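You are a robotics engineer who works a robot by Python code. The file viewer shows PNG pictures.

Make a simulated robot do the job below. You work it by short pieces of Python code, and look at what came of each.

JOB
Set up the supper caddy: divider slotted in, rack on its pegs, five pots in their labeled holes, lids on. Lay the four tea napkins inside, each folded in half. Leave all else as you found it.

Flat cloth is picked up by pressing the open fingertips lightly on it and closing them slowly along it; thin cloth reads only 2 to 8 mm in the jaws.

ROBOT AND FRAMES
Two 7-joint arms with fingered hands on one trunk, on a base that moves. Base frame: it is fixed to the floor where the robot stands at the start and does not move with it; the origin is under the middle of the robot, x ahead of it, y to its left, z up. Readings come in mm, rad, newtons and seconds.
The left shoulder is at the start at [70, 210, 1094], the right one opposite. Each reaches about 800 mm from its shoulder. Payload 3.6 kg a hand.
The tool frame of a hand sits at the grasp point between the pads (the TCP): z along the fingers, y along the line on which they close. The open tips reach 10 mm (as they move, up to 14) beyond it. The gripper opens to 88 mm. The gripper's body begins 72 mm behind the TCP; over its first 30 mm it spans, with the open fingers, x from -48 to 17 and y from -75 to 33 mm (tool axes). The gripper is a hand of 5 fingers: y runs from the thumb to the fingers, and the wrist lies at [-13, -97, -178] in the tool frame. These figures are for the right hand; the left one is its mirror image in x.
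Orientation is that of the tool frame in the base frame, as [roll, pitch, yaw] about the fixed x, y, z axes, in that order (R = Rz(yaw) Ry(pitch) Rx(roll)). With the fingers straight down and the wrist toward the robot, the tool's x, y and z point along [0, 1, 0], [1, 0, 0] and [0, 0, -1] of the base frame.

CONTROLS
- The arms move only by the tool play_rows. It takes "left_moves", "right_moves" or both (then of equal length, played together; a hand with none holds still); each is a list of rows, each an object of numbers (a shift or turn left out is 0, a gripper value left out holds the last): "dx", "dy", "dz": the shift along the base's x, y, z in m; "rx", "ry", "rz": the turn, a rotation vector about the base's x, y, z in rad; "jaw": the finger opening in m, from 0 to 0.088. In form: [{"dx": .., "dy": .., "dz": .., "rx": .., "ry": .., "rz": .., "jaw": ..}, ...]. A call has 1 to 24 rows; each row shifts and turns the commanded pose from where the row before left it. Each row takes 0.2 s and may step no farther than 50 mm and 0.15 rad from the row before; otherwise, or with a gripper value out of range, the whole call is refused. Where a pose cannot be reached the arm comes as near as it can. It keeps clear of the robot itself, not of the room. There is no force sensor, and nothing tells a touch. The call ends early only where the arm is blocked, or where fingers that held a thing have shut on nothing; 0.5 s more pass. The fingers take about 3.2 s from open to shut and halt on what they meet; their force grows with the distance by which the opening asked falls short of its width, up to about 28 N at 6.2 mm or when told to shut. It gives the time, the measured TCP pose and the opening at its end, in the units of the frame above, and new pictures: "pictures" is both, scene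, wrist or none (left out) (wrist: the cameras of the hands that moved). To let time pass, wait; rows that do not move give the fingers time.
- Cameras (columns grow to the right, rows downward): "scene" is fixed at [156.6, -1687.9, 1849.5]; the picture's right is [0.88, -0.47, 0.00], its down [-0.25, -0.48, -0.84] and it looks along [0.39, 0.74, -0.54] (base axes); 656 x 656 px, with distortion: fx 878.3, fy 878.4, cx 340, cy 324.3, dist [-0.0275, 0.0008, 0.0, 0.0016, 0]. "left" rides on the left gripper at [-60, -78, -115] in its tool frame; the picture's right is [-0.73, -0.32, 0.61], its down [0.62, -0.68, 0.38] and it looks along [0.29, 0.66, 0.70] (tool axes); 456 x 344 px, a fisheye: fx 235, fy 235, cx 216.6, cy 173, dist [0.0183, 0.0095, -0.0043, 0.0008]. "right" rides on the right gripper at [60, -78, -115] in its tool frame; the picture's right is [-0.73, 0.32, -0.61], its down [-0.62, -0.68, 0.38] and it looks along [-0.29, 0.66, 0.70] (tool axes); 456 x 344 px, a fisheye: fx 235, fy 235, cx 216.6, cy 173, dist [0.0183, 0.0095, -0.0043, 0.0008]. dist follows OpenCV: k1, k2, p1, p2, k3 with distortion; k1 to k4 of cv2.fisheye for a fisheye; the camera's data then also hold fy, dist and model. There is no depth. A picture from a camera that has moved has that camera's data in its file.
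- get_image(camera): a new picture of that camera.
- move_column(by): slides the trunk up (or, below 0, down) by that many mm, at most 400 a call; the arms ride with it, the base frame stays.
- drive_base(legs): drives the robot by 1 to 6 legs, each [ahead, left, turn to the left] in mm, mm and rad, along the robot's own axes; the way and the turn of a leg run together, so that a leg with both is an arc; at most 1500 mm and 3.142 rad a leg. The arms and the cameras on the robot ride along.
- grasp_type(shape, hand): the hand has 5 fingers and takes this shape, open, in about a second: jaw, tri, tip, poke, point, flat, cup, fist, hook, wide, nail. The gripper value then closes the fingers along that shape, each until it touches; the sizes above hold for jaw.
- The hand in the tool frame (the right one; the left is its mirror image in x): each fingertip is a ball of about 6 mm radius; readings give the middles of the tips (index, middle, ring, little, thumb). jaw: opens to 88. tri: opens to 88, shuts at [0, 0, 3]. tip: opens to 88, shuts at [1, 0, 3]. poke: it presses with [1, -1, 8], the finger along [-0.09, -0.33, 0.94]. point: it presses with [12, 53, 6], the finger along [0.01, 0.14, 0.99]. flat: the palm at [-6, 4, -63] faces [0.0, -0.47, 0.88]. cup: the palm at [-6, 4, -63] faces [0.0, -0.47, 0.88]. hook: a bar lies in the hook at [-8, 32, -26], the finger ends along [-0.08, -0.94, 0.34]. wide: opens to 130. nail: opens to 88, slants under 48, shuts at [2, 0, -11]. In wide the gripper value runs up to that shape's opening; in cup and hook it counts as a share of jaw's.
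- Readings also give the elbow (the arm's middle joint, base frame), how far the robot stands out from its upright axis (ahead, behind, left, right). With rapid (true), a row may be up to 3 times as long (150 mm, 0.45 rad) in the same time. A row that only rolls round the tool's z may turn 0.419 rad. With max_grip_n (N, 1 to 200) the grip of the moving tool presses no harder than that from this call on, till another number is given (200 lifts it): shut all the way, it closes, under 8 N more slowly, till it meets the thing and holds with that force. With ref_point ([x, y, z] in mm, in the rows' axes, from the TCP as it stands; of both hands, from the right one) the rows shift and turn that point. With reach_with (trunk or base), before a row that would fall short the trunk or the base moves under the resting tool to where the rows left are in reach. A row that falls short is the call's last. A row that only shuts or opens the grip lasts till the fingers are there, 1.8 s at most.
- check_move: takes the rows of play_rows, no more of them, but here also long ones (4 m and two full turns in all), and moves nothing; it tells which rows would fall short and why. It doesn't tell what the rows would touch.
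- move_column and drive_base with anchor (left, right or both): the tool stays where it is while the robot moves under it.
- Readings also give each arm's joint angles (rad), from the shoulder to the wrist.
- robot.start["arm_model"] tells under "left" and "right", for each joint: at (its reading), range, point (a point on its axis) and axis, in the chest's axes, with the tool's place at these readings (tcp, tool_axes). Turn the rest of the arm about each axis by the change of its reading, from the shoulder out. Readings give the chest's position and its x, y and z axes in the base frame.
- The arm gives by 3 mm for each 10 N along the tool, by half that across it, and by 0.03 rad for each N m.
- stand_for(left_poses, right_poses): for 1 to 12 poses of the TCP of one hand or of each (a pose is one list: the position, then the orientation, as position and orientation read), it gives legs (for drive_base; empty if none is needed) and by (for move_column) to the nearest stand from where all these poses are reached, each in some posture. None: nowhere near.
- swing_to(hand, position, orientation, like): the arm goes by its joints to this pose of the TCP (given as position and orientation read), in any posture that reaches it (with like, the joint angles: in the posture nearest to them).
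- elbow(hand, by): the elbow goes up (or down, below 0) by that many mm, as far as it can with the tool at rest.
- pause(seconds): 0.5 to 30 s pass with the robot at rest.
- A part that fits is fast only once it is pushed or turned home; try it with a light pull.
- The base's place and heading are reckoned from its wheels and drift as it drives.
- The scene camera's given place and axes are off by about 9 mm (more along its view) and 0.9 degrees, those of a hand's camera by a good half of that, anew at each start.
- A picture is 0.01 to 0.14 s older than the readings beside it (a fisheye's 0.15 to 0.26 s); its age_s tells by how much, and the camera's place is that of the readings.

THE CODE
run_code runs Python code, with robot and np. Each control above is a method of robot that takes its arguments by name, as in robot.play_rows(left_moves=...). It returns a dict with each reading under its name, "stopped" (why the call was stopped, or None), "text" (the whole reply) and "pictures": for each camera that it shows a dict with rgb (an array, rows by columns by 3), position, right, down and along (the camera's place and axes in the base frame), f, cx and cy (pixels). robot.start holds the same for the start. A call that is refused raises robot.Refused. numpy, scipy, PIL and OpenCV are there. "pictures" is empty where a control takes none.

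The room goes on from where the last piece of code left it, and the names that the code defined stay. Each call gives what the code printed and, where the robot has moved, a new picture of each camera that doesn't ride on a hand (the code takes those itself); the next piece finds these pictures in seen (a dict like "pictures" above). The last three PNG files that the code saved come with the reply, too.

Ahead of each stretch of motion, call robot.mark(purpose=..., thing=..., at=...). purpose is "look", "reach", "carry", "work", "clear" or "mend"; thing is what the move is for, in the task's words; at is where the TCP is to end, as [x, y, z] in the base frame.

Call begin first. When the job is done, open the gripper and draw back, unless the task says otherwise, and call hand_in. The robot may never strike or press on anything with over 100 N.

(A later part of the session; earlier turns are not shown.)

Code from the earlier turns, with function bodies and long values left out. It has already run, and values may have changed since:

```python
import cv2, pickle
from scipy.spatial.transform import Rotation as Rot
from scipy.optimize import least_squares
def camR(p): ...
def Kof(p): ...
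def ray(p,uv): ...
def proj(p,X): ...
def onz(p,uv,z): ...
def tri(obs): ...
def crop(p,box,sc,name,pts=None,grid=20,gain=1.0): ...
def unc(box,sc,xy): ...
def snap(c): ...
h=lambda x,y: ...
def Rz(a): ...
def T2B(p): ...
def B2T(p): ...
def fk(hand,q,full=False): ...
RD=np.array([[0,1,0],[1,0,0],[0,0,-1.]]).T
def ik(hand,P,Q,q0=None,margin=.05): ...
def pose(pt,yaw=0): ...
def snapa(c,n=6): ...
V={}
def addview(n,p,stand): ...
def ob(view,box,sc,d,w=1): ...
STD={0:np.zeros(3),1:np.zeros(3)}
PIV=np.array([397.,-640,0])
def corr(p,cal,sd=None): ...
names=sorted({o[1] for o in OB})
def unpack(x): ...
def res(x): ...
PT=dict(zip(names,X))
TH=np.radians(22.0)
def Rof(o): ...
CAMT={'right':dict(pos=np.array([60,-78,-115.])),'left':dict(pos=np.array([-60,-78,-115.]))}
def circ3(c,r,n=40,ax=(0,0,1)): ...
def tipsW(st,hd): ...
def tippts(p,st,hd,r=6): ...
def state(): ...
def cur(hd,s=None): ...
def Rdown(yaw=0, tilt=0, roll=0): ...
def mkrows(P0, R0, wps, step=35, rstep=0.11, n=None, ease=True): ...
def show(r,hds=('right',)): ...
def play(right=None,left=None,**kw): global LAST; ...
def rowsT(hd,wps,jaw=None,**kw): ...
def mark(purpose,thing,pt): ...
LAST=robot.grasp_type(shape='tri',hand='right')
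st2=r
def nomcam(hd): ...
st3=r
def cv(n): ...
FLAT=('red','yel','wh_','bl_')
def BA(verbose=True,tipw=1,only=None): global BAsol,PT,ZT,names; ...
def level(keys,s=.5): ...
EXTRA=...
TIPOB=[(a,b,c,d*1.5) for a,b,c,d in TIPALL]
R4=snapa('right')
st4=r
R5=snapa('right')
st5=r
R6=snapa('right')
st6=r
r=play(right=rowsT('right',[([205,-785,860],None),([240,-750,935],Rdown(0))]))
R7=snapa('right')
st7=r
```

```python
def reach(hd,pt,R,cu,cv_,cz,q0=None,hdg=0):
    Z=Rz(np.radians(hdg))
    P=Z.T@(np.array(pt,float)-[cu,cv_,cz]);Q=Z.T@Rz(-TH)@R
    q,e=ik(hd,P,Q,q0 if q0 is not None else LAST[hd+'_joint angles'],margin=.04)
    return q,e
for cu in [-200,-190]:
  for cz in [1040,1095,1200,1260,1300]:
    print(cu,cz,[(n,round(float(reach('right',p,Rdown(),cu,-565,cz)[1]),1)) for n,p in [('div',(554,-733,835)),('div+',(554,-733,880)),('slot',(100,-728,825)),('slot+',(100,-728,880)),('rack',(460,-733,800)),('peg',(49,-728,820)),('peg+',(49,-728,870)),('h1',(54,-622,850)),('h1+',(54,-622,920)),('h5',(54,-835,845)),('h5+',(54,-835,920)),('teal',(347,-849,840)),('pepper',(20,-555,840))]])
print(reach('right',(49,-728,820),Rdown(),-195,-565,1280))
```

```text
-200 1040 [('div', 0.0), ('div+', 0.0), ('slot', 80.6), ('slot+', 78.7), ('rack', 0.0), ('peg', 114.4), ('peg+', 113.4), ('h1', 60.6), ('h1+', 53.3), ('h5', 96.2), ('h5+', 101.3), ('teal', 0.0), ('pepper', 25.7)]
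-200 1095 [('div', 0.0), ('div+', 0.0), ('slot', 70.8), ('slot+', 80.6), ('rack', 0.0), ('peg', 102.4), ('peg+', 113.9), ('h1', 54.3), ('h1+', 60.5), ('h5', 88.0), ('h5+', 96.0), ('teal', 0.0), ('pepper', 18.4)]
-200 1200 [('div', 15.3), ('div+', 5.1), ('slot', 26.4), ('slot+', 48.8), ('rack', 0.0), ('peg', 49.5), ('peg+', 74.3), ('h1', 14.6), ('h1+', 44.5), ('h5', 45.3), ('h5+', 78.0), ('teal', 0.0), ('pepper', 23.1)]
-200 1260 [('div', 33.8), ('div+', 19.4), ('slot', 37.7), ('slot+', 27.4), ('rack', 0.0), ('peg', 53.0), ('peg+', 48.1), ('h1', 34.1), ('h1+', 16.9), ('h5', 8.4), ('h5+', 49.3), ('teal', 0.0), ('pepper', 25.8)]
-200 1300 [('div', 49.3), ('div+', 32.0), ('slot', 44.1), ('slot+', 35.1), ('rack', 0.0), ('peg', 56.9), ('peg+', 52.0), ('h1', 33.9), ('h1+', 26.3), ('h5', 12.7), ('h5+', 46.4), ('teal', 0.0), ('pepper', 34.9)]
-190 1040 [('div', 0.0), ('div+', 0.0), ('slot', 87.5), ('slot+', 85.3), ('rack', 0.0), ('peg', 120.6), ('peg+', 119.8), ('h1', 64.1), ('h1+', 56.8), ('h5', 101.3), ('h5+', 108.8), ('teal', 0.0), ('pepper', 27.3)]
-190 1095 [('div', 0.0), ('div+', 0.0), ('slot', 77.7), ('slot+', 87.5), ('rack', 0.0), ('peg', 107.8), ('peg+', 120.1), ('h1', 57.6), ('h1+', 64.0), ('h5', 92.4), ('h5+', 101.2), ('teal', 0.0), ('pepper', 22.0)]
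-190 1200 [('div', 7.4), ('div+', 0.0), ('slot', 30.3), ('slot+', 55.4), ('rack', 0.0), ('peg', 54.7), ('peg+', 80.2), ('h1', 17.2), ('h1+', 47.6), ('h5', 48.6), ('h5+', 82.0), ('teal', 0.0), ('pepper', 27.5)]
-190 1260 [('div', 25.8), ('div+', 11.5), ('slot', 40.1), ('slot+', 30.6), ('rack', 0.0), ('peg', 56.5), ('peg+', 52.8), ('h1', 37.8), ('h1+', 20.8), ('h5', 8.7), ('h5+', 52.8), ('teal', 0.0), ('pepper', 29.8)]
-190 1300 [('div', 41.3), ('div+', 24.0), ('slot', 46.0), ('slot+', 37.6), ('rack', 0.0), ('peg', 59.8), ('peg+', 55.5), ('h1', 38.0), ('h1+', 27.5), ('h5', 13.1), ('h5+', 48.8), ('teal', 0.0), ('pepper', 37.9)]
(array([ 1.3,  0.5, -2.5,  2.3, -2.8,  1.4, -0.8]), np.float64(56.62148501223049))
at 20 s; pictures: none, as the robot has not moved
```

```python
def tcp_from(p):
    hd=p['cam'];Rc=camR(p);u,_,vt=np.linalg.svd(CAMT[hd]['R'].T@Rc);R=(u@vt).T
    return p['position']-R@CAMT[hd]['pos'],R
for n,s_ in [('R2',st2),('R3',st3),('R4',st4),('R5',st5),('R6',st6),('R7',st7)]:
    p=V[n]['p'];R=Rof(s_['right_orientation']);print(n,np.round((p['position']-s_['right_position'])@R,2).tolist(),np.round(Rot.from_matrix(camR(p)@R@CAMT['right']['R'].T).as_rotvec()*1000,1))
for cvv in [-565,-500,-440]:
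 for cu in [-280,-300,-320]:
  for cz in [1095,1150,1200,1240]:
    print(cvv,cu,cz,[(n,round(float(reach('right',p,Rdown(),cu,cvv,cz)[1]))) for n,p in [('slot',(100,-728,825)),('slot+',(100,-728,870)),('rack',(460,-733,800)),('peg',(49,-728,820)),('peg+',(49,-728,860)),('h1',(54,-622,850)),('h1+',(54,-622,900)),('h5',(54,-835,845)),('h5+',(54,-835,900)),('teal',(347,-849,840)),('pepper',(20,-555,840))]])
```

```text
R2 [58.93, -78.65, -115.16] [0.9 0.5 1.4]
R3 [59.49, -79.27, -115.13] [0.7 1.6 1.6]
R4 [59.55, -79.18, -115.11] [1.  0.8 2.6]
R5 [59.49, -79.27, -115.23] [0.4 1.6 1.2]
R6 [59.54, -79.17, -114.97] [0.9 0.8 1.8]
R7 [59.07, -78.66, -115.03] [ 0.7 -0.4  1.1]
-565 -280 1095 [('slot', 12), ('slot+', 22), ('rack', 0), ('peg', 49), ('peg+', 58), ('h1', 17), ('h1+', 23), ('h5', 42), ('h5+', 48), ('teal', 0), ('pepper', 0)]
-565 -280 1150 [('slot', 0), ('slot+', 9), ('rack', 1), ('peg', 23), ('peg+', 43), ('h1', 0), ('h1+', 16), ('h5', 23), ('h5+', 42), ('teal', 0), ('pepper', 0)]
-565 -280 1200 [('slot', 9), ('slot+', 0), ('rack', 14), ('peg', 21), ('peg+', 18), ('h1', 0), ('h1+', 0), ('h5', 0), ('h5+', 26), ('teal', 0), ('pepper', 0)]
-565 -280 1240 [('slot', 18), ('slot+', 8), ('rack', 28), ('peg', 29), ('peg+', 21), ('h1', 1), ('h1+', 0), ('h5', 5), ('h5+', 5), ('teal', 0), ('pepper', 0)]
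-565 -300 1095 [('slot', 0), ('slot+', 7), ('rack', 5), ('peg', 34), ('peg+', 44), ('h1', 5), ('h1+', 11), ('h5', 28), ('h5+', 35), ('teal', 0), ('pepper', 0)]
-565 -300 1150 [('slot', 0), ('slot+', 0), ('rack', 16), ('peg', 9), ('peg+', 29), ('h1', 0), ('h1+', 4), ('h5', 10), ('h5+', 28), ('teal', 0), ('pepper', 0)]
-565 -300 1200 [('slot', 5), ('slot+', 0), ('rack', 30), ('peg', 17), ('peg+', 7), ('h1', 0), ('h1+', 0), ('h5', 0), ('h5+', 12), ('teal', 0), ('pepper', 0)]
-565 -300 1240 [('slot', 14), ('slot+', 3), ('rack', 44), ('peg', 25), ('peg+', 17), ('h1', 0), ('h1+', 0), ('h5', 4), ('h5+', 0), ('teal', 0), ('pepper', 0)]
-565 -320 1095 [('slot', 0), ('slot+', 0), ('rack', 21), ('peg', 19), ('peg+', 29), ('h1', 0), ('h1+', 0), ('h5', 14), ('h5+', 21), ('teal', 0), ('pepper', 0)]
-565 -320 1150 [('slot', 0), ('slot+', 0), ('rack', 32), ('peg', 0), ('peg+', 14), ('h1', 0), ('h1+', 0), ('h5', 0), ('h5+', 14), ('teal', 0), ('pepper', 0)]
-565 -320 1200 [('slot', 0), ('slot+', 0), ('rack', 46), ('peg', 12), ('peg+', 2), ('h1', 0), ('h1+', 0), ('h5', 0), ('h5+', 0), ('teal', 0), ('pepper', 0)]
-565 -320 1240 [('slot', 10), ('slot+', 0), ('rack', 60), ('peg', 21), ('peg+', 12), ('h1', 0), ('h1+', 0), ('h5', 3), ('h5+', 0), ('teal', 0), ('pepper', 0)]
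-500 -280 1095 [('slot', 12), ('slot+', 22), ('rack', 0), ('peg', 48), ('peg+', 58), ('h1', 43), ('h1+', 48), ('h5', 16), ('h5+', 23), ('teal', 0), ('pepper', 32)]
-500 -280 1150 [('slot', 0), ('slot+', 9), ('rack', 2), ('peg', 23), ('peg+', 43), ('h1', 26), ('h1+', 42), ('h5', 0), ('h5+', 16), ('teal', 0), ('pepper', 13)]
-500 -280 1200 [('slot', 10), ('slot+', 0), ('rack', 15), ('peg', 19), ('peg+', 18), ('h1', 3), ('h1+', 26), ('h5', 4), ('h5+', 1), ('teal', 0), ('pepper', 8)]
-500 -280 1240 [('slot', 18), ('slot+', 8), ('rack', 28), ('peg', 23), ('peg+', 19), ('h1', 10), ('h1+', 5), ('h5', 0), ('h5+', 0), ('teal', 0), ('pepper', 15)]
-500 -300 1095 [('slot', 0), ('slot+', 7), ('rack', 7), ('peg', 34), ('peg+', 44), ('h1', 29), ('h1+', 35), ('h5', 5), ('h5+', 12), ('teal', 0), ('pepper', 21)]
-500 -300 1150 [('slot', 0), ('slot+', 0), ('rack', 17), ('peg', 9), ('peg+', 29), ('h1', 12), ('h1+', 28), ('h5', 0), ('h5+', 5), ('teal', 0), ('pepper', 2)]
-500 -300 1200 [('slot', 5), ('slot+', 0), ('rack', 30), ('peg', 17), ('peg+', 7), ('h1', 0), ('h1+', 12), ('h5', 2), ('h5+', 0), ('teal', 0), ('pepper', 1)]
-500 -300 1240 [('slot', 14), ('slot+', 4), ('rack', 44), ('peg', 22), ('peg+', 17), ('h1', 6), ('h1+', 0), ('h5', 0), ('h5+', 0), ('teal', 0), ('pepper', 7)]
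-500 -320 1095 [('slot', 0), ('slot+', 0), ('rack', 22), ('peg', 19), ('peg+', 29), ('h1', 15), ('h1+', 21), ('h5', 0), ('h5+', 0), ('teal', 0), ('pepper', 10)]
-500 -320 1150 [('slot', 0), ('slot+', 0), ('rack', 33), ('peg', 0), ('peg+', 14), ('h1', 0), ('h1+', 14), ('h5', 0), ('h5+', 0), ('teal', 0), ('pepper', 0)]
-500 -320 1200 [('slot', 1), ('slot+', 0), ('rack', 46), ('peg', 13), ('peg+', 3), ('h1', 0), ('h1+', 0), ('h5', 0), ('h5+', 0), ('teal', 0), ('pepper', 0)]
-500 -320 1240 [('slot', 10), ('slot+', 0), ('rack', 60), ('peg', 21), ('peg+', 13), ('h1', 3), ('h1+', 0), ('h5', 0), ('h5+', 0), ('teal', 0), ('pepper', 0)]
-440 -280 1095 [('slot', 0), ('slot+', 10), ('rack', 2), ('peg', 32), ('peg+', 42), ('h1', 55), ('h1+', 60), ('h5', 0), ('h5+', 0), ('teal', 0), ('pepper', 60)]
-440 -280 1150 [('slot', 0), ('slot+', 0), ('rack', 11), ('peg', 10), ('peg+', 27), ('h1', 37), ('h1+', 54), ('h5', 0), ('h5+', 0), ('teal', 0), ('pepper', 40)]
-440 -280 1200 [('slot', 0), ('slot+', 0), ('rack', 22), ('peg', 0), ('peg+', 3), ('h1', 17), ('h1+', 37), ('h5', 0), ('h5+', 0), ('teal', 0), ('pepper', 18)]
-440 -280 1240 [('slot', 0), ('slot+', 0), ('rack', 35), ('peg', 1), ('peg+', 0), ('h1', 27), ('h1+', 18), ('h5', 5), ('h5+', 0), ('teal', 0), ('pepper', 21)]
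-440 -300 1095 [('slot', 0), ('slot+', 0), ('rack', 15), ('peg', 19), ('peg+', 29), ('h1', 40), ('h1+', 45), ('h5', 0), ('h5+', 0), ('teal', 0), ('pepper', 48)]
-440 -300 1150 [('slot', 0), ('slot+', 0), ('rack', 24), ('peg', 0), ('peg+', 14), ('h1', 23), ('h1+', 39), ('h5', 0), ('h5+', 0), ('teal', 0), ('pepper', 28)]
-440 -300 1200 [('slot', 0), ('slot+', 0), ('rack', 37), ('peg', 0), ('peg+', 0), ('h1', 12), ('h1+', 23), ('h5', 0), ('h5+', 0), ('teal', 0), ('pepper', 9)]
-440 -300 1240 [('slot', 0), ('slot+', 0), ('rack', 50), ('peg', 1), ('peg+', 0), ('h1', 22), ('h1+', 9), ('h5', 5), ('h5+', 0), ('teal', 4), ('pepper', 13)]
-440 -320 1095 [('slot', 0), ('slot+', 0), ('rack', 29), ('peg', 6), ('peg+', 16), ('h1', 25), ('h1+', 31), ('h5', 0), ('h5+', 0), ('teal', 0), ('pepper', 35)]
-440 -320 1150 [('slot', 0), ('slot+', 0), ('rack', 39), ('peg', 0), ('peg+', 1), ('h1', 7), ('h1+', 24), ('h5', 0), ('h5+', 0), ('teal', 2), ('pepper', 15)]
-440 -320 1200 [('slot', 0), ('slot+', 0), ('rack', 52), ('peg', 0), ('peg+', 0), ('h1', 7), ('h1+', 7), ('h5', 0), ('h5+', 0), ('teal', 6), ('pepper', 1)]
-440 -320 1240 [('slot', 0), ('slot+', 0), ('rack', 66), ('peg', 0), ('peg+', 0), ('h1', 17), ('h1+', 4), ('h5', 0), ('h5+', 0), ('teal', 12), ('pepper', 8)]
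at 20 s; pictures: none, as the robot has not moved
```

```python
CAMT['right']['R']=camR(R7)@Rof(st7['right_orientation'])
ob('R7',(0,0),3,dict(rk_fl=(420,162),rk_nl=(330,215),phL=(397,201),h1=(447,238),h2=(523,304),h3=(593,364),h4=(662,428),dv_tl=(520,88),dv_bl=(475,152),c_fl=(108,346),knobR=(116,543),salt=(381,363),potR=(240,261),bl_fr=(410,122),bl_nr=(68,316),knobY2=(446,891)))
ob('R4',(0,0),3,dict(knobR=(745,203),c_fl=(763,128),potR=(882,152),dv_tl=(1010,238),slotL=(403,8)))
ob('R4',(140,160),7,dict(knobY=(495,420)))
ob('R6',(0,0),3,dict(knobR=(517,134),c_fl=(592,63),potR=(741,79),dv_tl=(953,200),c_fr=(947,911)))
ob('R5',(140,160),7,dict(knobY=(480,425)))
TIPOB+=[('right',np.array(st5['right_fingertips'][0]),np.array([203,205.]),2),('right',np.array(st5['right_fingertips'][1]),np.array([221.5,216.]),2)]
P5,Q5=tcp_from(R5)
EXTRA.append(lambda P,z0:(((P['knobY']-P5)@Q5)[:2]-[.3,.2])/.7)
BA(only=('c_','dv','knob','slot','peg','pot','ph','salt'))
sill=tri([(cv('R7'),unc((0,0),3,(743,163))),(cv('R1'),unc((0,0),3,(559,66))),(cv('R2'),unc((0,0),3,(741,63))),(cv('S0'),h(1092,548)),(cv('R6'),unc((0,0),3,(1120,350)))])
print('sill',B2T(sill[0]),sill[1])
print('table far edge',B2T(onz(cv('S0'),h(1226,711),ZT)),B2T(onz(cv('S0'),h(590,447),ZT)),'near',B2T(onz(cv('S0'),h(879,1046),ZT)),B2T(onz(cv('S0'),h(214,642),ZT)))
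kp=PT['knobY']
crop(R4,(140,160,280,300),7,'a.png',gain=1.5,grid=10,pts=np.vstack([proj(cv('R4'),circ3(kp,6.2,20)),proj(cv('R4'),circ3(kp-[0,0,14],6.2,20)),proj(cv('R4'),circ3(kp-[0,0,14],21,50))]))
crop(R7,(230,30,330,130),9,'b.png',gain=1.2,grid=10)
```

```text
[ -4.6  -2.1  17.6  17.1   5.4   5.   -5.3   7.2   5.4   2.2   0.8   2.    3.   -1.6  13.4   2.8  -0.3   1.   -8.3  12.4   6.6 778.6] 0.827093346117808
[4.3 3.2 5.8 1.7 2.7 2.  1.1 1.1 1.5 2.7 2.8 2.5 0.5 0.6 1.2 2.4 2.2 2.2 2.5 2.9 3.  1.5]
{'L0': [0.2, -0.4, 0.2, 0.7, -0.6, 0.1], 'R0': [-0.2, -0.0, -0.5, -0.9, 2.1, -0.1], 'L1': [-0.1, 3.4, -0.3, -0.0, 0.5, 0.1], 'R1': [-1.6, -0.1, -2.0, 0.1, 0.6, -1.4], 'R2': [0.6, 0.1, 0.5, 1.1, -1.4, 0.7], 'R3': [0.7, 0.8, 0.1, 0.1, -1.8, 0.2], 'R4': [0.5, -0.0, 0.0, 0.6, -2.7, -0.3], 'R5': [-0.5, 0.3, -0.1, 0.5, 0.6, -0.1], 'R6': [0.4, 0.3, 0.4, 1.1, -1.0, -0.3], 'R7': [-0.0, -0.4, 0.2, -0.8, 2.6, 1.4]}
c_fl [ 278.6 -580.1  817.5] L1(-0.2,0.6) R1(-0.5,-0.4) S0(-0.0,-0.5) R2(0.2,0.2) R3(0.1,-0.8) R7(-0.3,0.9) R4(1.9,1.8) R6(0.2,0.2)
c_fr [ 276.4 -882.5  817.5] R1(0.1,0.2) S0(-0.0,-0.3) R6(0.0,-0.0)
c_nl [   9.8 -577.2  817.9] R3(0.0,0.2) S0(-0.3,-0.1)
dv_bl [ 544.8 -591.7  794.2] L1(-0.2,-0.1) R1(-0.2,0.0) S0(-0.1,0.0) R2(0.1,0.3) R7(0.1,-0.0)
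dv_br [ 543.4 -874.7  797.3] R1(0.3,0.2) S0(-0.1,-1.5) R2(-0.6,0.3)
dv_tl [ 550.4 -589.9  844.9] L1(0.1,-0.0) R1(0.3,-0.0) S0(-0.2,-0.2) R3(-0.5,0.3) R7(-0.4,-0.1) R4(0.2,0.1) R6(-0.0,0.1)
dv_tr [ 549.3 -874.7  844.6] R1(-0.1,0.0) S0(-0.0,-0.0) R2(0.2,-0.0)
knobR [ 231.9 -632.4  812.8] L1(0.2,0.1) R1(-0.2,-0.1) S0(0.1,0.1) R2(0.0,-0.1) R3(0.1,-0.1) R7(0.2,-0.0) R4(-0.1,-0.6) R6(0.0,0.2)
knobY [ 106.8 -776.8  813.3] R1(0.0,-0.2) S0(0.2,0.3) R2(-0.1,-0.0) R3(0.0,0.1) R4(0.1,-0.0) R5(-0.1,0.1)
pegR [  48.2 -868.4  827.6] R1(-1.0,-0.0) S0(0.1,0.3) R2(0.3,-0.1)
phL [ 458.2 -593.2  796.5] L1(-0.1,0.0) R1(-0.0,0.2) S0(0.3,0.0) R2(0.2,-0.1) R7(-0.5,0.1)
phR [ 456.4 -870.8  796.3] R1(0.1,0.1) S0(-0.1,-0.1)
potR [ 324.9 -597.7  845.7] L1(-0.1,-0.4) R1(-0.1,0.5) S0(-0.1,0.2) R2(0.7,0.1) R3(-0.2,0.3) R7(0.1,-0.4) R4(-0.4,-0.1) R6(-0.0,-0.4)
potY [ 342.1 -785.7  845.4] L1(-0.1,-0.3) R1(-0.3,0.1) S0(0.2,0.2) R2(-0.0,-0.1)
salt [ 317.8 -664.7  863. ] L1(0.2,0.4) R1(-0.1,0.1) S0(0.3,0.2) R2(-0.4,0.1) R3(1.1,-0.2) R7(0.1,-0.3)
slotL [  99.  -587.3  817.9] R3(-0.0,0.0) S0(0.1,-0.5) R4(-0.1,0.1)
slotR [  97.4 -869.   817.5] R1(0.2,-0.0) S0(-0.4,-0.0)
[[0.1, -0.5], [-0.2, -2.4], [1.5, -1.6], [0.5, 0.5], [-0.2, -1.8], [-1.2, -0.2], [2.2, -2.2], [-0.8, -0.2], [0.1, -1.2], [-1.5, -4.1], [-1.3, -1.4], [-0.5, -1.5], [1.2, -0.1], [-2.5, 0.1], [-0.6, 1.7]]
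sill [ 613.7 -715.8  883.4] [3.6, 3.0, 0.4, 6.5, 0.4]
table far edge [ 588.5 -902.   778.6] [592.2  -0.6 778.6] near [ -26.4 -898.6  778.6] [-13.8  -2.9 778.6]
at 20 s; pictures: a.png, b.png
```

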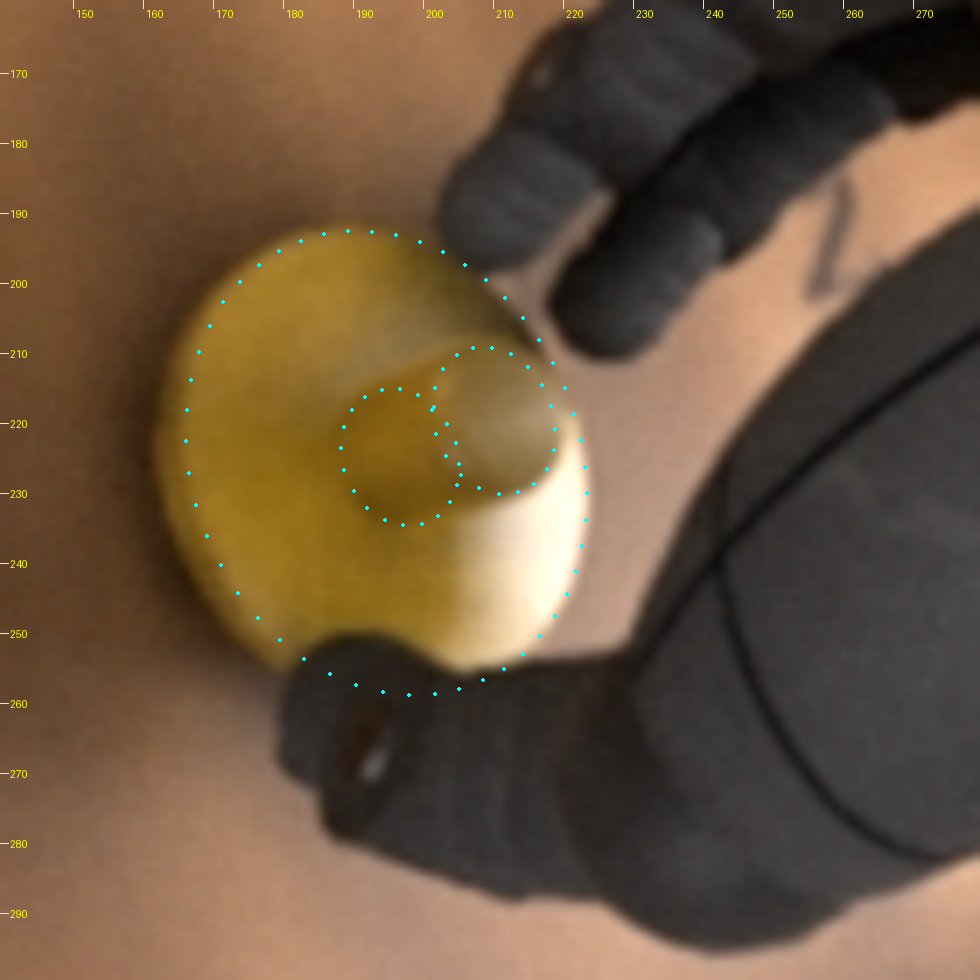

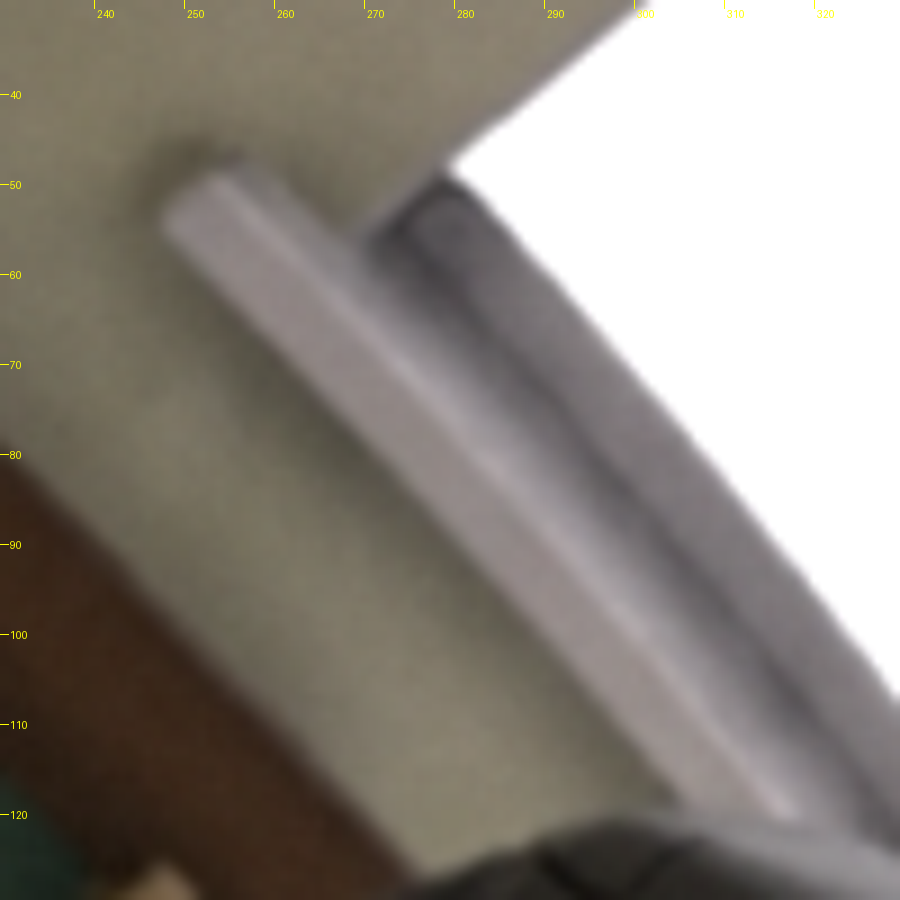

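```python
mark('reach','divider',[547.5,-732,836])
LAST=robot.grasp_type(shape='jaw',hand='right')
LAST=robot.drive_base(legs=[[90,0,0]]);print(LAST['robot x, y, heading'],LAST['stopped']);show(LAST,('right','left'))
STD[2]=np.zeros(3)
def curc(hd):
    p=snap(hd);p['cam']=hd;return tcp_from(p)
print(B2T(curc('right')[0]))
R8=snapa('right');addview('R8',R8,2)
rows=rowsT('right',[([490,-735,925],Rdown()),([543,-732,885],Rdown())],jaw=36)
print(robot.check_move(right_moves=rows+[{'dz':-.05,'dx':.005}])['text'][:300])
r=play(right=rows,max_grip_n=200)
R9=snapa('right');addview('R9',R9,2);st9=r;print(r['right_fingertips'],B2T(tcp_from(R9)[0]))
kk=[k for k in names if k[:3] not in FLAT]
crop(R8,(0,0,456,344),3,'a.png',gain=1.5,pts=proj(cv('R8'),np.array([PT[k] for k in kk])))
crop(R9,(0,0,456,344),3,'b.png',gain=1.5,pts=proj(cv('R9'),np.array([PT[k] for k in kk])))
```

```text
[480.1, -612.5, 0.387] None
right T [ 331.7 -750.1  934.4] roll/pitch/yaw [-0.29, 0.21, -0.22] w 79.7 stop None t 22.2 chest z 1091.6
left T [ 275.9 -433.1  986.2] roll/pitch/yaw [0.11, 0.32, 0.01] w 87.7 stop None t 22.2 chest z 1091.6
[ 330.2 -751.1  935.2]
every row is in reach
right fingertips at the last pose, as now bent (base frame): [[1280.0, -465.0, 834.0], [1286.0, -477.0, 833.0], [1291.0, -490.0, 836.0], [1294.0, -503.0, 852.0], [1190.0, -507.0, 835.0]]
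right T [ 542.3 -731.7  886.2] roll/pitch/yaw [0.11, -0.09, -0.22] w 36.2 stop None t 25.2 chest z 1091.6
[[5.3, 23.4, 3.4], [-9.2, 23.5, 2.9], [-23.2, 24.4, 1.0], [-35.3, 25.7, -10.1], [-0.3, -24.2, 1.6]] [ 541.7 -732.8  886.2]
at 25 s; pictures: scene, a.png, b.png
```

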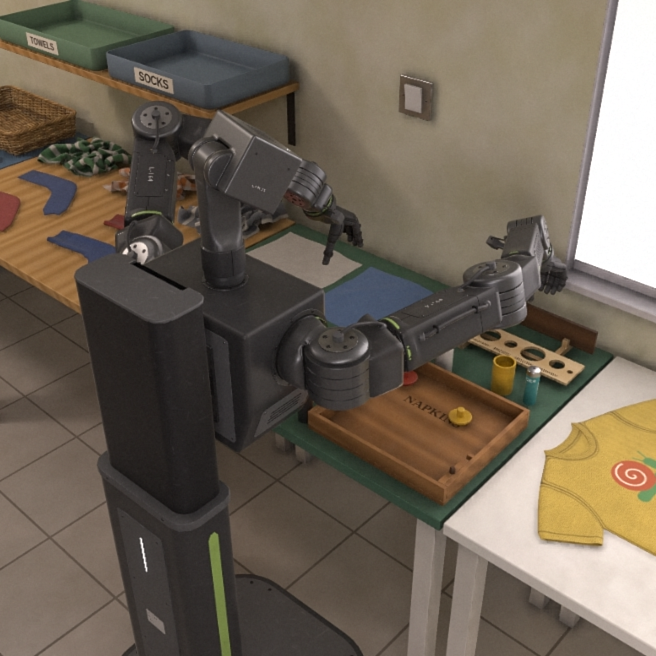

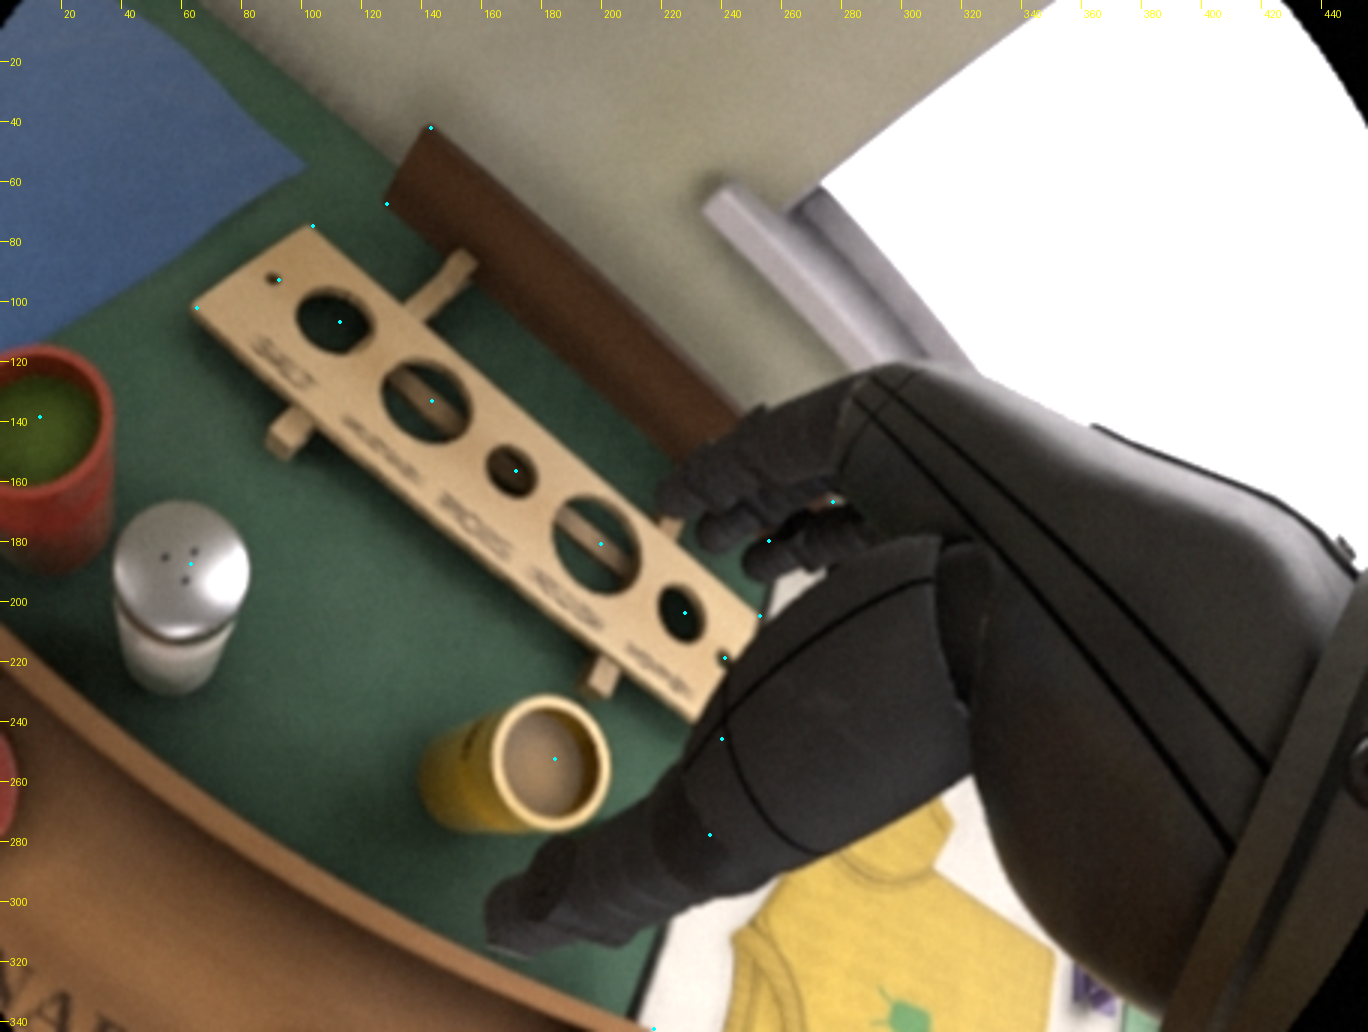

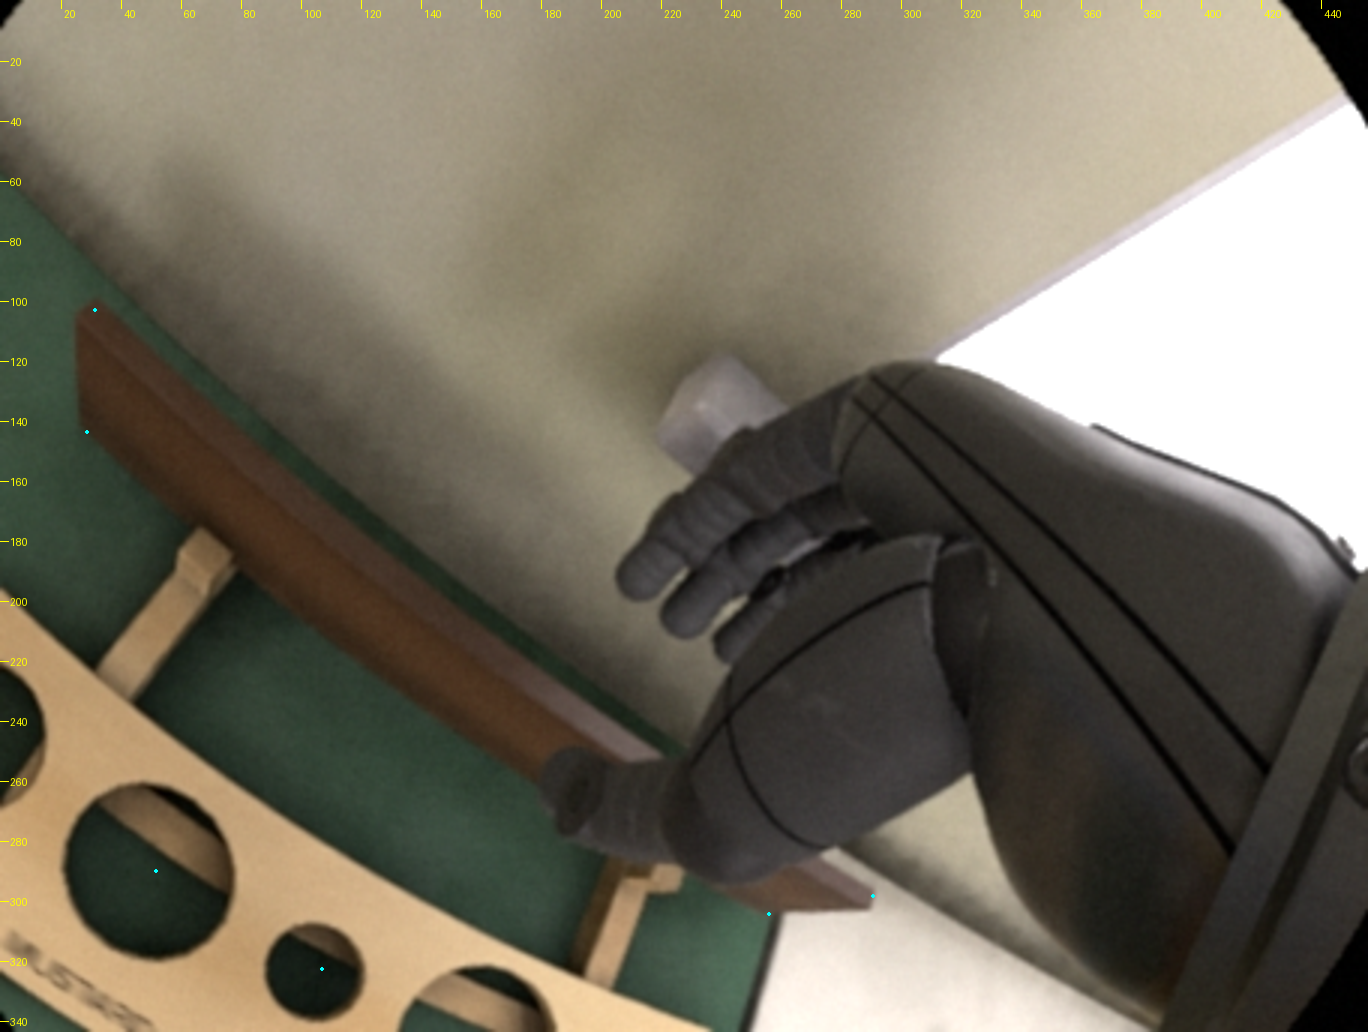

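```python
from scipy.ndimage import map_coordinates, gaussian_filter
ob('R8',(0,0),3,dict(rk_fl=(308,224),rk_nl=(190,305),phL=(273,279),h1=(335,320),h2=(427,400),h3=(511,471),h4=(597,544),h5=(681,613),phR=(723,657),dv_tl=(428,123),dv_bl=(381,201),salt=(181,563),potY=(551,762),bl_fr=(311,166)))
ob('R9',(0,0),3,dict(h2=(150,870),h3=(315,971),dv_bl=(80,431),dv_br=(770,913)))
BA(only=('dv','h','pot'))
def hand_mask(p):
    a=p['rgb'].astype(float);mx=a.max(2);mn=a.min(2)
    m=((mx-mn)<0.16*mx+4)&(mx<110)
    m=cv2.morphologyEx(m.astype(np.uint8),cv2.MORPH_OPEN,np.ones((5,5),np.uint8))
    return cv2.dilate(m,np.ones((7,7),np.uint8))>0
def seg(a,b,n=20,t0=.04,t1=.96):
    t=np.linspace(t0,t1,n)[:,None];return np.array(a,float)*(1-t)+np.array(b,float)*t
def find_edges(p,X,rad=2.0,pol=0,mask=None,minstr=3):
    uv=proj(p,X);tg=np.gradient(uv,axis=0);tg/=np.linalg.norm(tg,axis=1)[:,None]+1e-9;nm=np.c_[-tg[:,1],tg[:,0]]
    s=np.arange(-rad-1,rad+1.01,.2);img=p['rgb'].astype(float)
    prof=0
    for k in(-1,0,1):
        q=uv[:,None,:]+s[None,:,None]*nm[:,None,:]+k*tg[:,None,:]
        prof=prof+np.stack([map_coordinates(img[...,c],[q[...,1],q[...,0]],order=3,mode='nearest',prefilter=False) for c in range(3)],-1)/3
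    g=np.gradient(prof,axis=1)/.2
    gm=np.linalg.norm(g,axis=2) if pol==0 else pol*g.sum(2)/1.732
    gm=gm[:,5:-5];ss=s[5:-5];i=gm.argmax(1);st_=gm.max(1)
    ok=(i>0)&(i<len(ss)-1)&(st_>minstr)
    ii=np.clip(i,1,len(ss)-2);a,b,c=[gm[np.arange(len(i)),ii+k] for k in(-1,0,1)]
    off=ss[ii]+.2*.5*(a-c)/np.minimum(a-2*b+c,-1e-9)
    H,W=img.shape[:2];ok&=(uv[:,0]>3)&(uv[:,0]<W-4)&(uv[:,1]>3)&(uv[:,1]<H-4)
    if mask is not None: ok&=~mask[np.clip(uv[:,1].round().astype(int),0,H-1),np.clip(uv[:,0].round().astype(int),0,W-1)]
    return uv+off[:,None]*nm,nm,ok
def efit(x0,sig,fn,rads=(3,2,1.5),free=None,quiet=False,s_px=.4):
    # fn(x)-> list of (camera, points Nx3 base, polarity, mask, name)
    keys=list(x0);x=dict(x0);free=[k for k in keys if sig.get(k,0)>0]
    for rad in rads:
        M=[find_edges(c[0],c[1],rad,c[2],c[3]) for c in fn(x)]
        def res(v):
            y=dict(x);y.update(zip(free,v))
            r=[((proj(c[0],c[1])-m[0])*m[1]).sum(1)[m[2]]/s_px for c,m in zip(fn(y),M)]
            return np.concatenate(r+[np.array([(y[k]-x0[k])/sig[k] for k in free])])
        sol=least_squares(res,[x[k] for k in free],loss='soft_l1',x_scale=[sig[k] for k in free],max_nfev=25)
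        x.update(zip(free,sol.x))
    sd=np.sqrt(np.diag(np.linalg.inv(sol.jac.T@sol.jac)))
    if not quiet:
        print(' '.join('%s=%.2f(%.2f)'%(k,x[k],s_) for k,s_ in zip(free,sd)))
        o=[]
        for c,m in zip(fn(x),M):
            e=((proj(c[0],c[1])-m[0])*m[1]).sum(1)[m[2]]
            o.append('%s:%d %.2f/%.2f'%(c[4],len(e),np.median(e),e.std()) if len(e) else c[4]+':-')
        print(' | '.join(o))
    return x
def obj(x,pre,pts):
    R=Rot.from_euler('xyz',[x.get(pre+'roll',0),x.get(pre+'pitch',0),x[pre+'yaw']],degrees=True).as_matrix()
    return T2B(np.array(pts,float)@R.T+[x[pre+'u'],x[pre+'v'],x[pre+'z']])
def div_edges(x,n=24):
    L,Hh,t=x['dL']/2,x['dH'],x['dT']/2
    e=dict(tf=seg((t,L,0),(t,-L,0),2*n),tn=seg((-t,L,0),(-t,-L,0),2*n),bn=seg((-t,L,-Hh),(-t,-L,-Hh),2*n),ln=seg((-t,L,0),(-t,L,-Hh),10,.15,.85),rn=seg((-t,-L,0),(-t,-L,-Hh),10,.15,.85),lt=seg((-t,L,0),(t,L,0),3,.35,.65),rt=seg((-t,-L,0),(t,-L,0),3,.35,.65))
    return {k:obj(x,'d',v) for k,v in e.items()}
MK={n:hand_mask(V[n]['p']) for n in ['R1','R2','R7','R8','R9']}
CV={n:cv(n) for n in V}
def fdiv(x):
    e=div_edges(x);o=[]
    for n,ks in [('R9',['tf','tn','bn','ln','rn','lt']),('R8',['tf','bn','ln']),('R7',['tf','bn','ln']),('R2',['tf','bn','ln','rn']),('R1',['tf','bn','ln','rn'])]:
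        o+=[(CV[n],e[k],0,MK[n],n+k) for k in ks]
    return o
xd=efit(dict(du=547,dv=-731,dz=845,dyaw=0,dL=284,dH=50,dT=8),dict(du=5,dv=5,dz=3,dyaw=1,dL=5,dH=3,dT=2),fdiv)
crop(R9,(0,80,310,330),4.4,'a.png',gain=1.8,pts=proj(CV['R9'],np.vstack(list(div_edges(xd).values()))))
```

```text
[ -5.8  -2.1  14.   16.9   4.7   5.5  -5.6   7.3   5.3   1.7   1.2   2.2   2.9  -1.4  13.5   2.3  -1.4   0.9  -9.   13.3   6.9   2.3  -0.2  -0.7 778.3] 0.8231745431552785
[4.  3.1 4.8 1.7 2.5 1.9 1.1 1.2 1.5 2.6 2.7 2.4 0.5 0.6 1.2 2.1 2.  2.  2.4 2.7 3.  1.2 2.  2.6 1.4]
{'L0': [0.2, -0.3, 0.3, 0.9, -0.5, 0.1], 'R0': [-0.1, -0.0, -0.6, -0.9, 2.2, -0.3], 'L1': [-0.3, 3.5, -0.3, -0.3, 0.6, 0.2], 'R1': [-1.3, -0.1, -2.4, -0.1, 0.4, -1.3], 'R2': [0.6, 0.1, 0.3, 0.9, -1.6, 0.7], 'R3': [0.8, 0.9, -0.0, 0.1, -1.5, 0.2], 'R4': [0.5, 0.0, 0.0, 0.7, -2.7, -0.2], 'R5': [-0.4, 0.4, -0.1, 0.5, 0.6, -0.1], 'R6': [0.5, 0.3, 0.4, 1.3, -1.3, -0.2], 'R7': [0.1, -0.5, 0.1, -1.3, 2.6, 0.9], 'R8': [-0.1, -0.0, 0.6, 0.2, -0.7, 0.8], 'R9': [-0.1, 0.2, -0.1, 0.4, 1.0, -0.5]}
dv_bl [ 545.1 -591.6  794.6] L1(-0.1,-0.2) R1(-0.4,-0.0) S0(-0.3,0.0) R2(0.0,0.2) R7(-0.0,-0.1) R8(0.5,0.3) R9(-0.0,-0.1)
dv_br [ 544.9 -875.4  798. ] R1(0.6,0.0) S0(0.2,-1.8) R2(-0.4,0.1) R9(-0.2,0.1)
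dv_tl [ 551.9 -589.6  845.1] L1(-0.1,-0.1) R1(0.4,-0.1) S0(-0.2,-0.4) R3(-0.4,0.3) R7(-0.2,-0.3) R4(0.3,0.1) R6(0.0,0.2) R8(-0.2,0.6)
dv_tr [ 550.5 -875.1  844.8] R1(-0.0,0.0) S0(-0.1,-0.1) R2(0.2,-0.0)
h1 [ 464.  -627.   796.4] L1(-0.1,-0.1) R1(-0.0,0.3) S0(-0.1,0.2) R7(0.1,-0.2) R8(-0.0,-0.0)
h2 [ 464.1 -682.1  796.2] L1(0.1,0.1) R1(0.2,-0.2) S0(-0.1,0.3) R2(-0.2,-0.3) R7(0.3,0.1) R8(0.1,-0.2) R9(-0.0,0.1)
h3 [ 463.9 -731.3  796.5] L1(0.0,0.0) R1(0.0,0.2) S0(-0.2,0.1) R2(0.1,-0.4) R7(-0.3,0.3) R8(0.0,-0.2) R9(0.1,-0.0)
h4 [ 463.3 -783.9  796.4] L1(-0.0,0.1) R1(0.1,-0.5) S0(-0.1,0.2) R7(0.0,0.4) R8(0.1,-0.1)
h5 [ 463.3 -839.2  796.3] L1(0.2,0.0) R1(-0.0,-0.3) S0(0.0,0.1) R2(-0.2,0.1) R8(0.1,-0.0)
potR [ 325.3 -597.6  845.6] L1(-0.1,-0.4) R1(-0.1,0.5) S0(-0.1,0.2) R2(0.7,0.1) R3(-0.2,0.4) R7(0.1,-0.4) R4(-0.4,-0.1) R6(-0.0,-0.4)
potY [ 342.2 -786.   845.8] L1(0.1,-0.5) R1(-0.2,0.2) S0(0.1,0.2) R2(0.2,-0.1) R8(-0.2,-0.1)
[[0.1, -0.6], [-0.2, -2.5], [1.5, -1.7], [0.5, 0.4], [-0.2, -1.9], [-1.2, -0.3], [2.3, -2.2], [-0.3, -0.3], [0.6, -1.3], [-0.9, -4.4], [-1.3, -1.5], [-0.5, -1.6], [1.2, -0.2], [-2.5, 0.0], [-0.6, 1.6]]
du=550.25(0.13) dv=-732.86(0.29) dz=844.68(0.18) dyaw=-0.26(0.04) dL=286.34(0.58) dH=52.84(0.21) dT=7.94(0.15)
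R9tf:7 0.01/0.15 | R9tn:31 0.00/0.32 | R9bn:8 0.17/0.35 | R9ln:10 -0.05/0.13 | R9rn:7 0.06/0.06 | R9lt:3 0.48/0.04 | R8tf:13 0.24/0.11 | R8bn:11 0.27/0.37 | R8ln:6 0.24/0.10 | R7tf:21 0.24/0.36 | R7bn:10 0.14/0.18 | R7ln:4 0.27/0.04 | R2tf:23 -0.17/0.11 | R2bn:20 -0.34/0.29 | R2ln:6 0.10/0.02 | R2rn:1 -0.44/0.00 | R1tf:22 -0.17/0.33 | R1bn:16 0.05/0.45 | R1ln:1 0.38/0.00 | R1rn:1 -0.05/0.00
at 25 s; pictures: a.png
```

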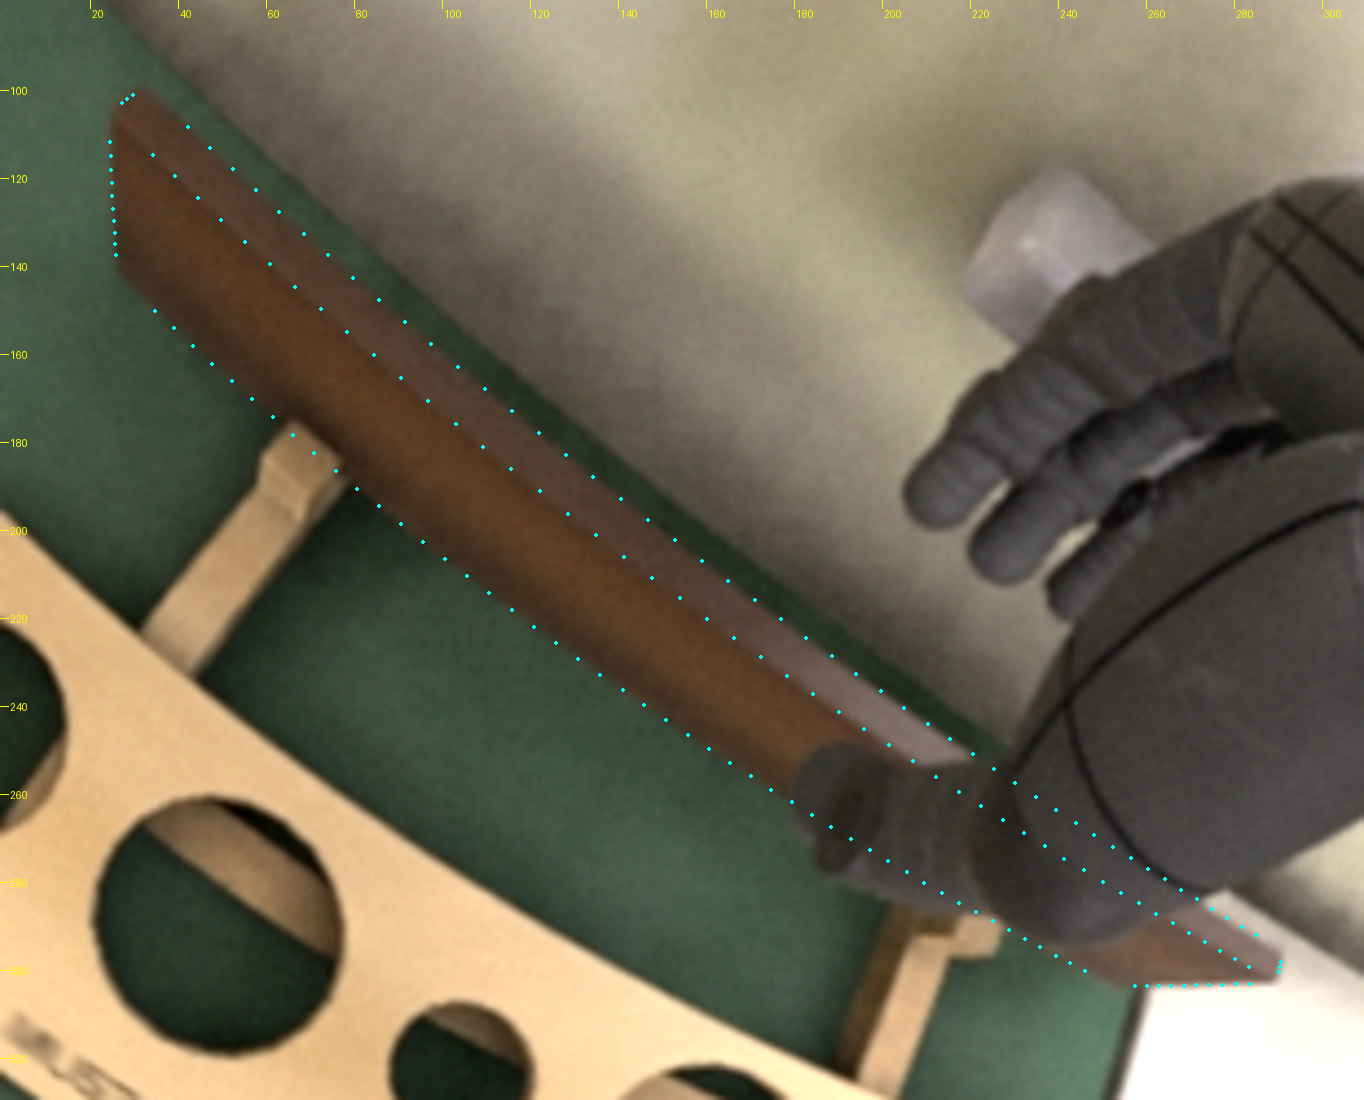

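```python
CAMT['right']['R']=np.mean([camR(V[n]['p'])@Rof(s_['right_orientation']) for n,s_ in [('R2',st2),('R3',st3),('R4',st4),('R5',st5),('R6',st6),('R7',st7),('R9',st9)]],0)
u_,_,vt_=np.linalg.svd(CAMT['right']['R']);CAMT['right']['R']=u_@vt_
u_,_,vt_=np.linalg.svd(CAMT['left']['R']);CAMT['left']['R']=u_@vt_
SN=2
def W2S(P,R=None):
    sd=STD[SN];Z=Rz(-sd[2]);Q=Z@(np.array(P,float)-PIV-[sd[0],sd[1],0])+PIV
    return Q,(None if R is None else Z@R)
def S2W(P,R):
    sd=STD[SN];Z=Rz(sd[2]);return Z@(P-PIV)+PIV+[sd[0],sd[1],0],Z@R
def rowsT(hd,wps,jaw=None,**kw):
    P0,R0=curc(hd);rows=mkrows(P0,R0,[W2S(T2B(w[0]),w[1]) for w in wps],**kw)
    if jaw is not None: rows[0]['jaw']=jaw/1000
    return rows
def where(hd):
    P,R=S2W(*curc(hd));return B2T(P),Rot.from_matrix(Rz(-TH)@R@RD.T).as_euler('xyz',degrees=True)
def show(r,hds=('right',)):
    for hd in hds:
        P,e=where(hd);print(hd,'T',P,'rpy',np.round(e,2).tolist(),'w',r[hd+'_grip_width'],'stop',r['stopped'],'t',r['t'],'chest',r['chest position'][2])
def mark(purpose,thing,pt): robot.mark(purpose=purpose,thing=thing,at=[float(x) for x in W2S(T2B(pt))[0]])
def view(n,hd='right',k=6):
    p=snapa(hd,k);addview(n,p,SN if hd!='scene' else None);MK[n]=hand_mask(p);return cv(n)
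r=play(right=rowsT('right',[([550.2,-731,865],Rdown(-.25)),([550.2,-731,835.5],None)],step=22))
r=play(right=[{'jaw':0.0},{'jaw':0.0}],max_grip_n=200);print(r['right_fingertips'])
c=view('R10')
crop(c,(0,0,456,344),3,'a.png',gain=1.8,pts=proj(c,np.vstack(list(div_edges(xd).values()))))
```

```text
right T [ 551.  -730.6  834.2] rpy [0.04, -0.21, -0.27] w 36.2 stop None t 26.9 chest 1091.6
right T [ 549.3 -731.4  834.4] rpy [0.04, -0.15, -0.07] w 0.0 stop None t 30.1 chest 1091.6
[[5.2, 4.4, 2.6], [-10.7, 3.0, 3.0], [-23.0, 2.9, -1.2], [-36.2, 1.8, -9.9], [0.7, -9.9, 1.7]]
at 30 s; pictures: scene, a.png
```

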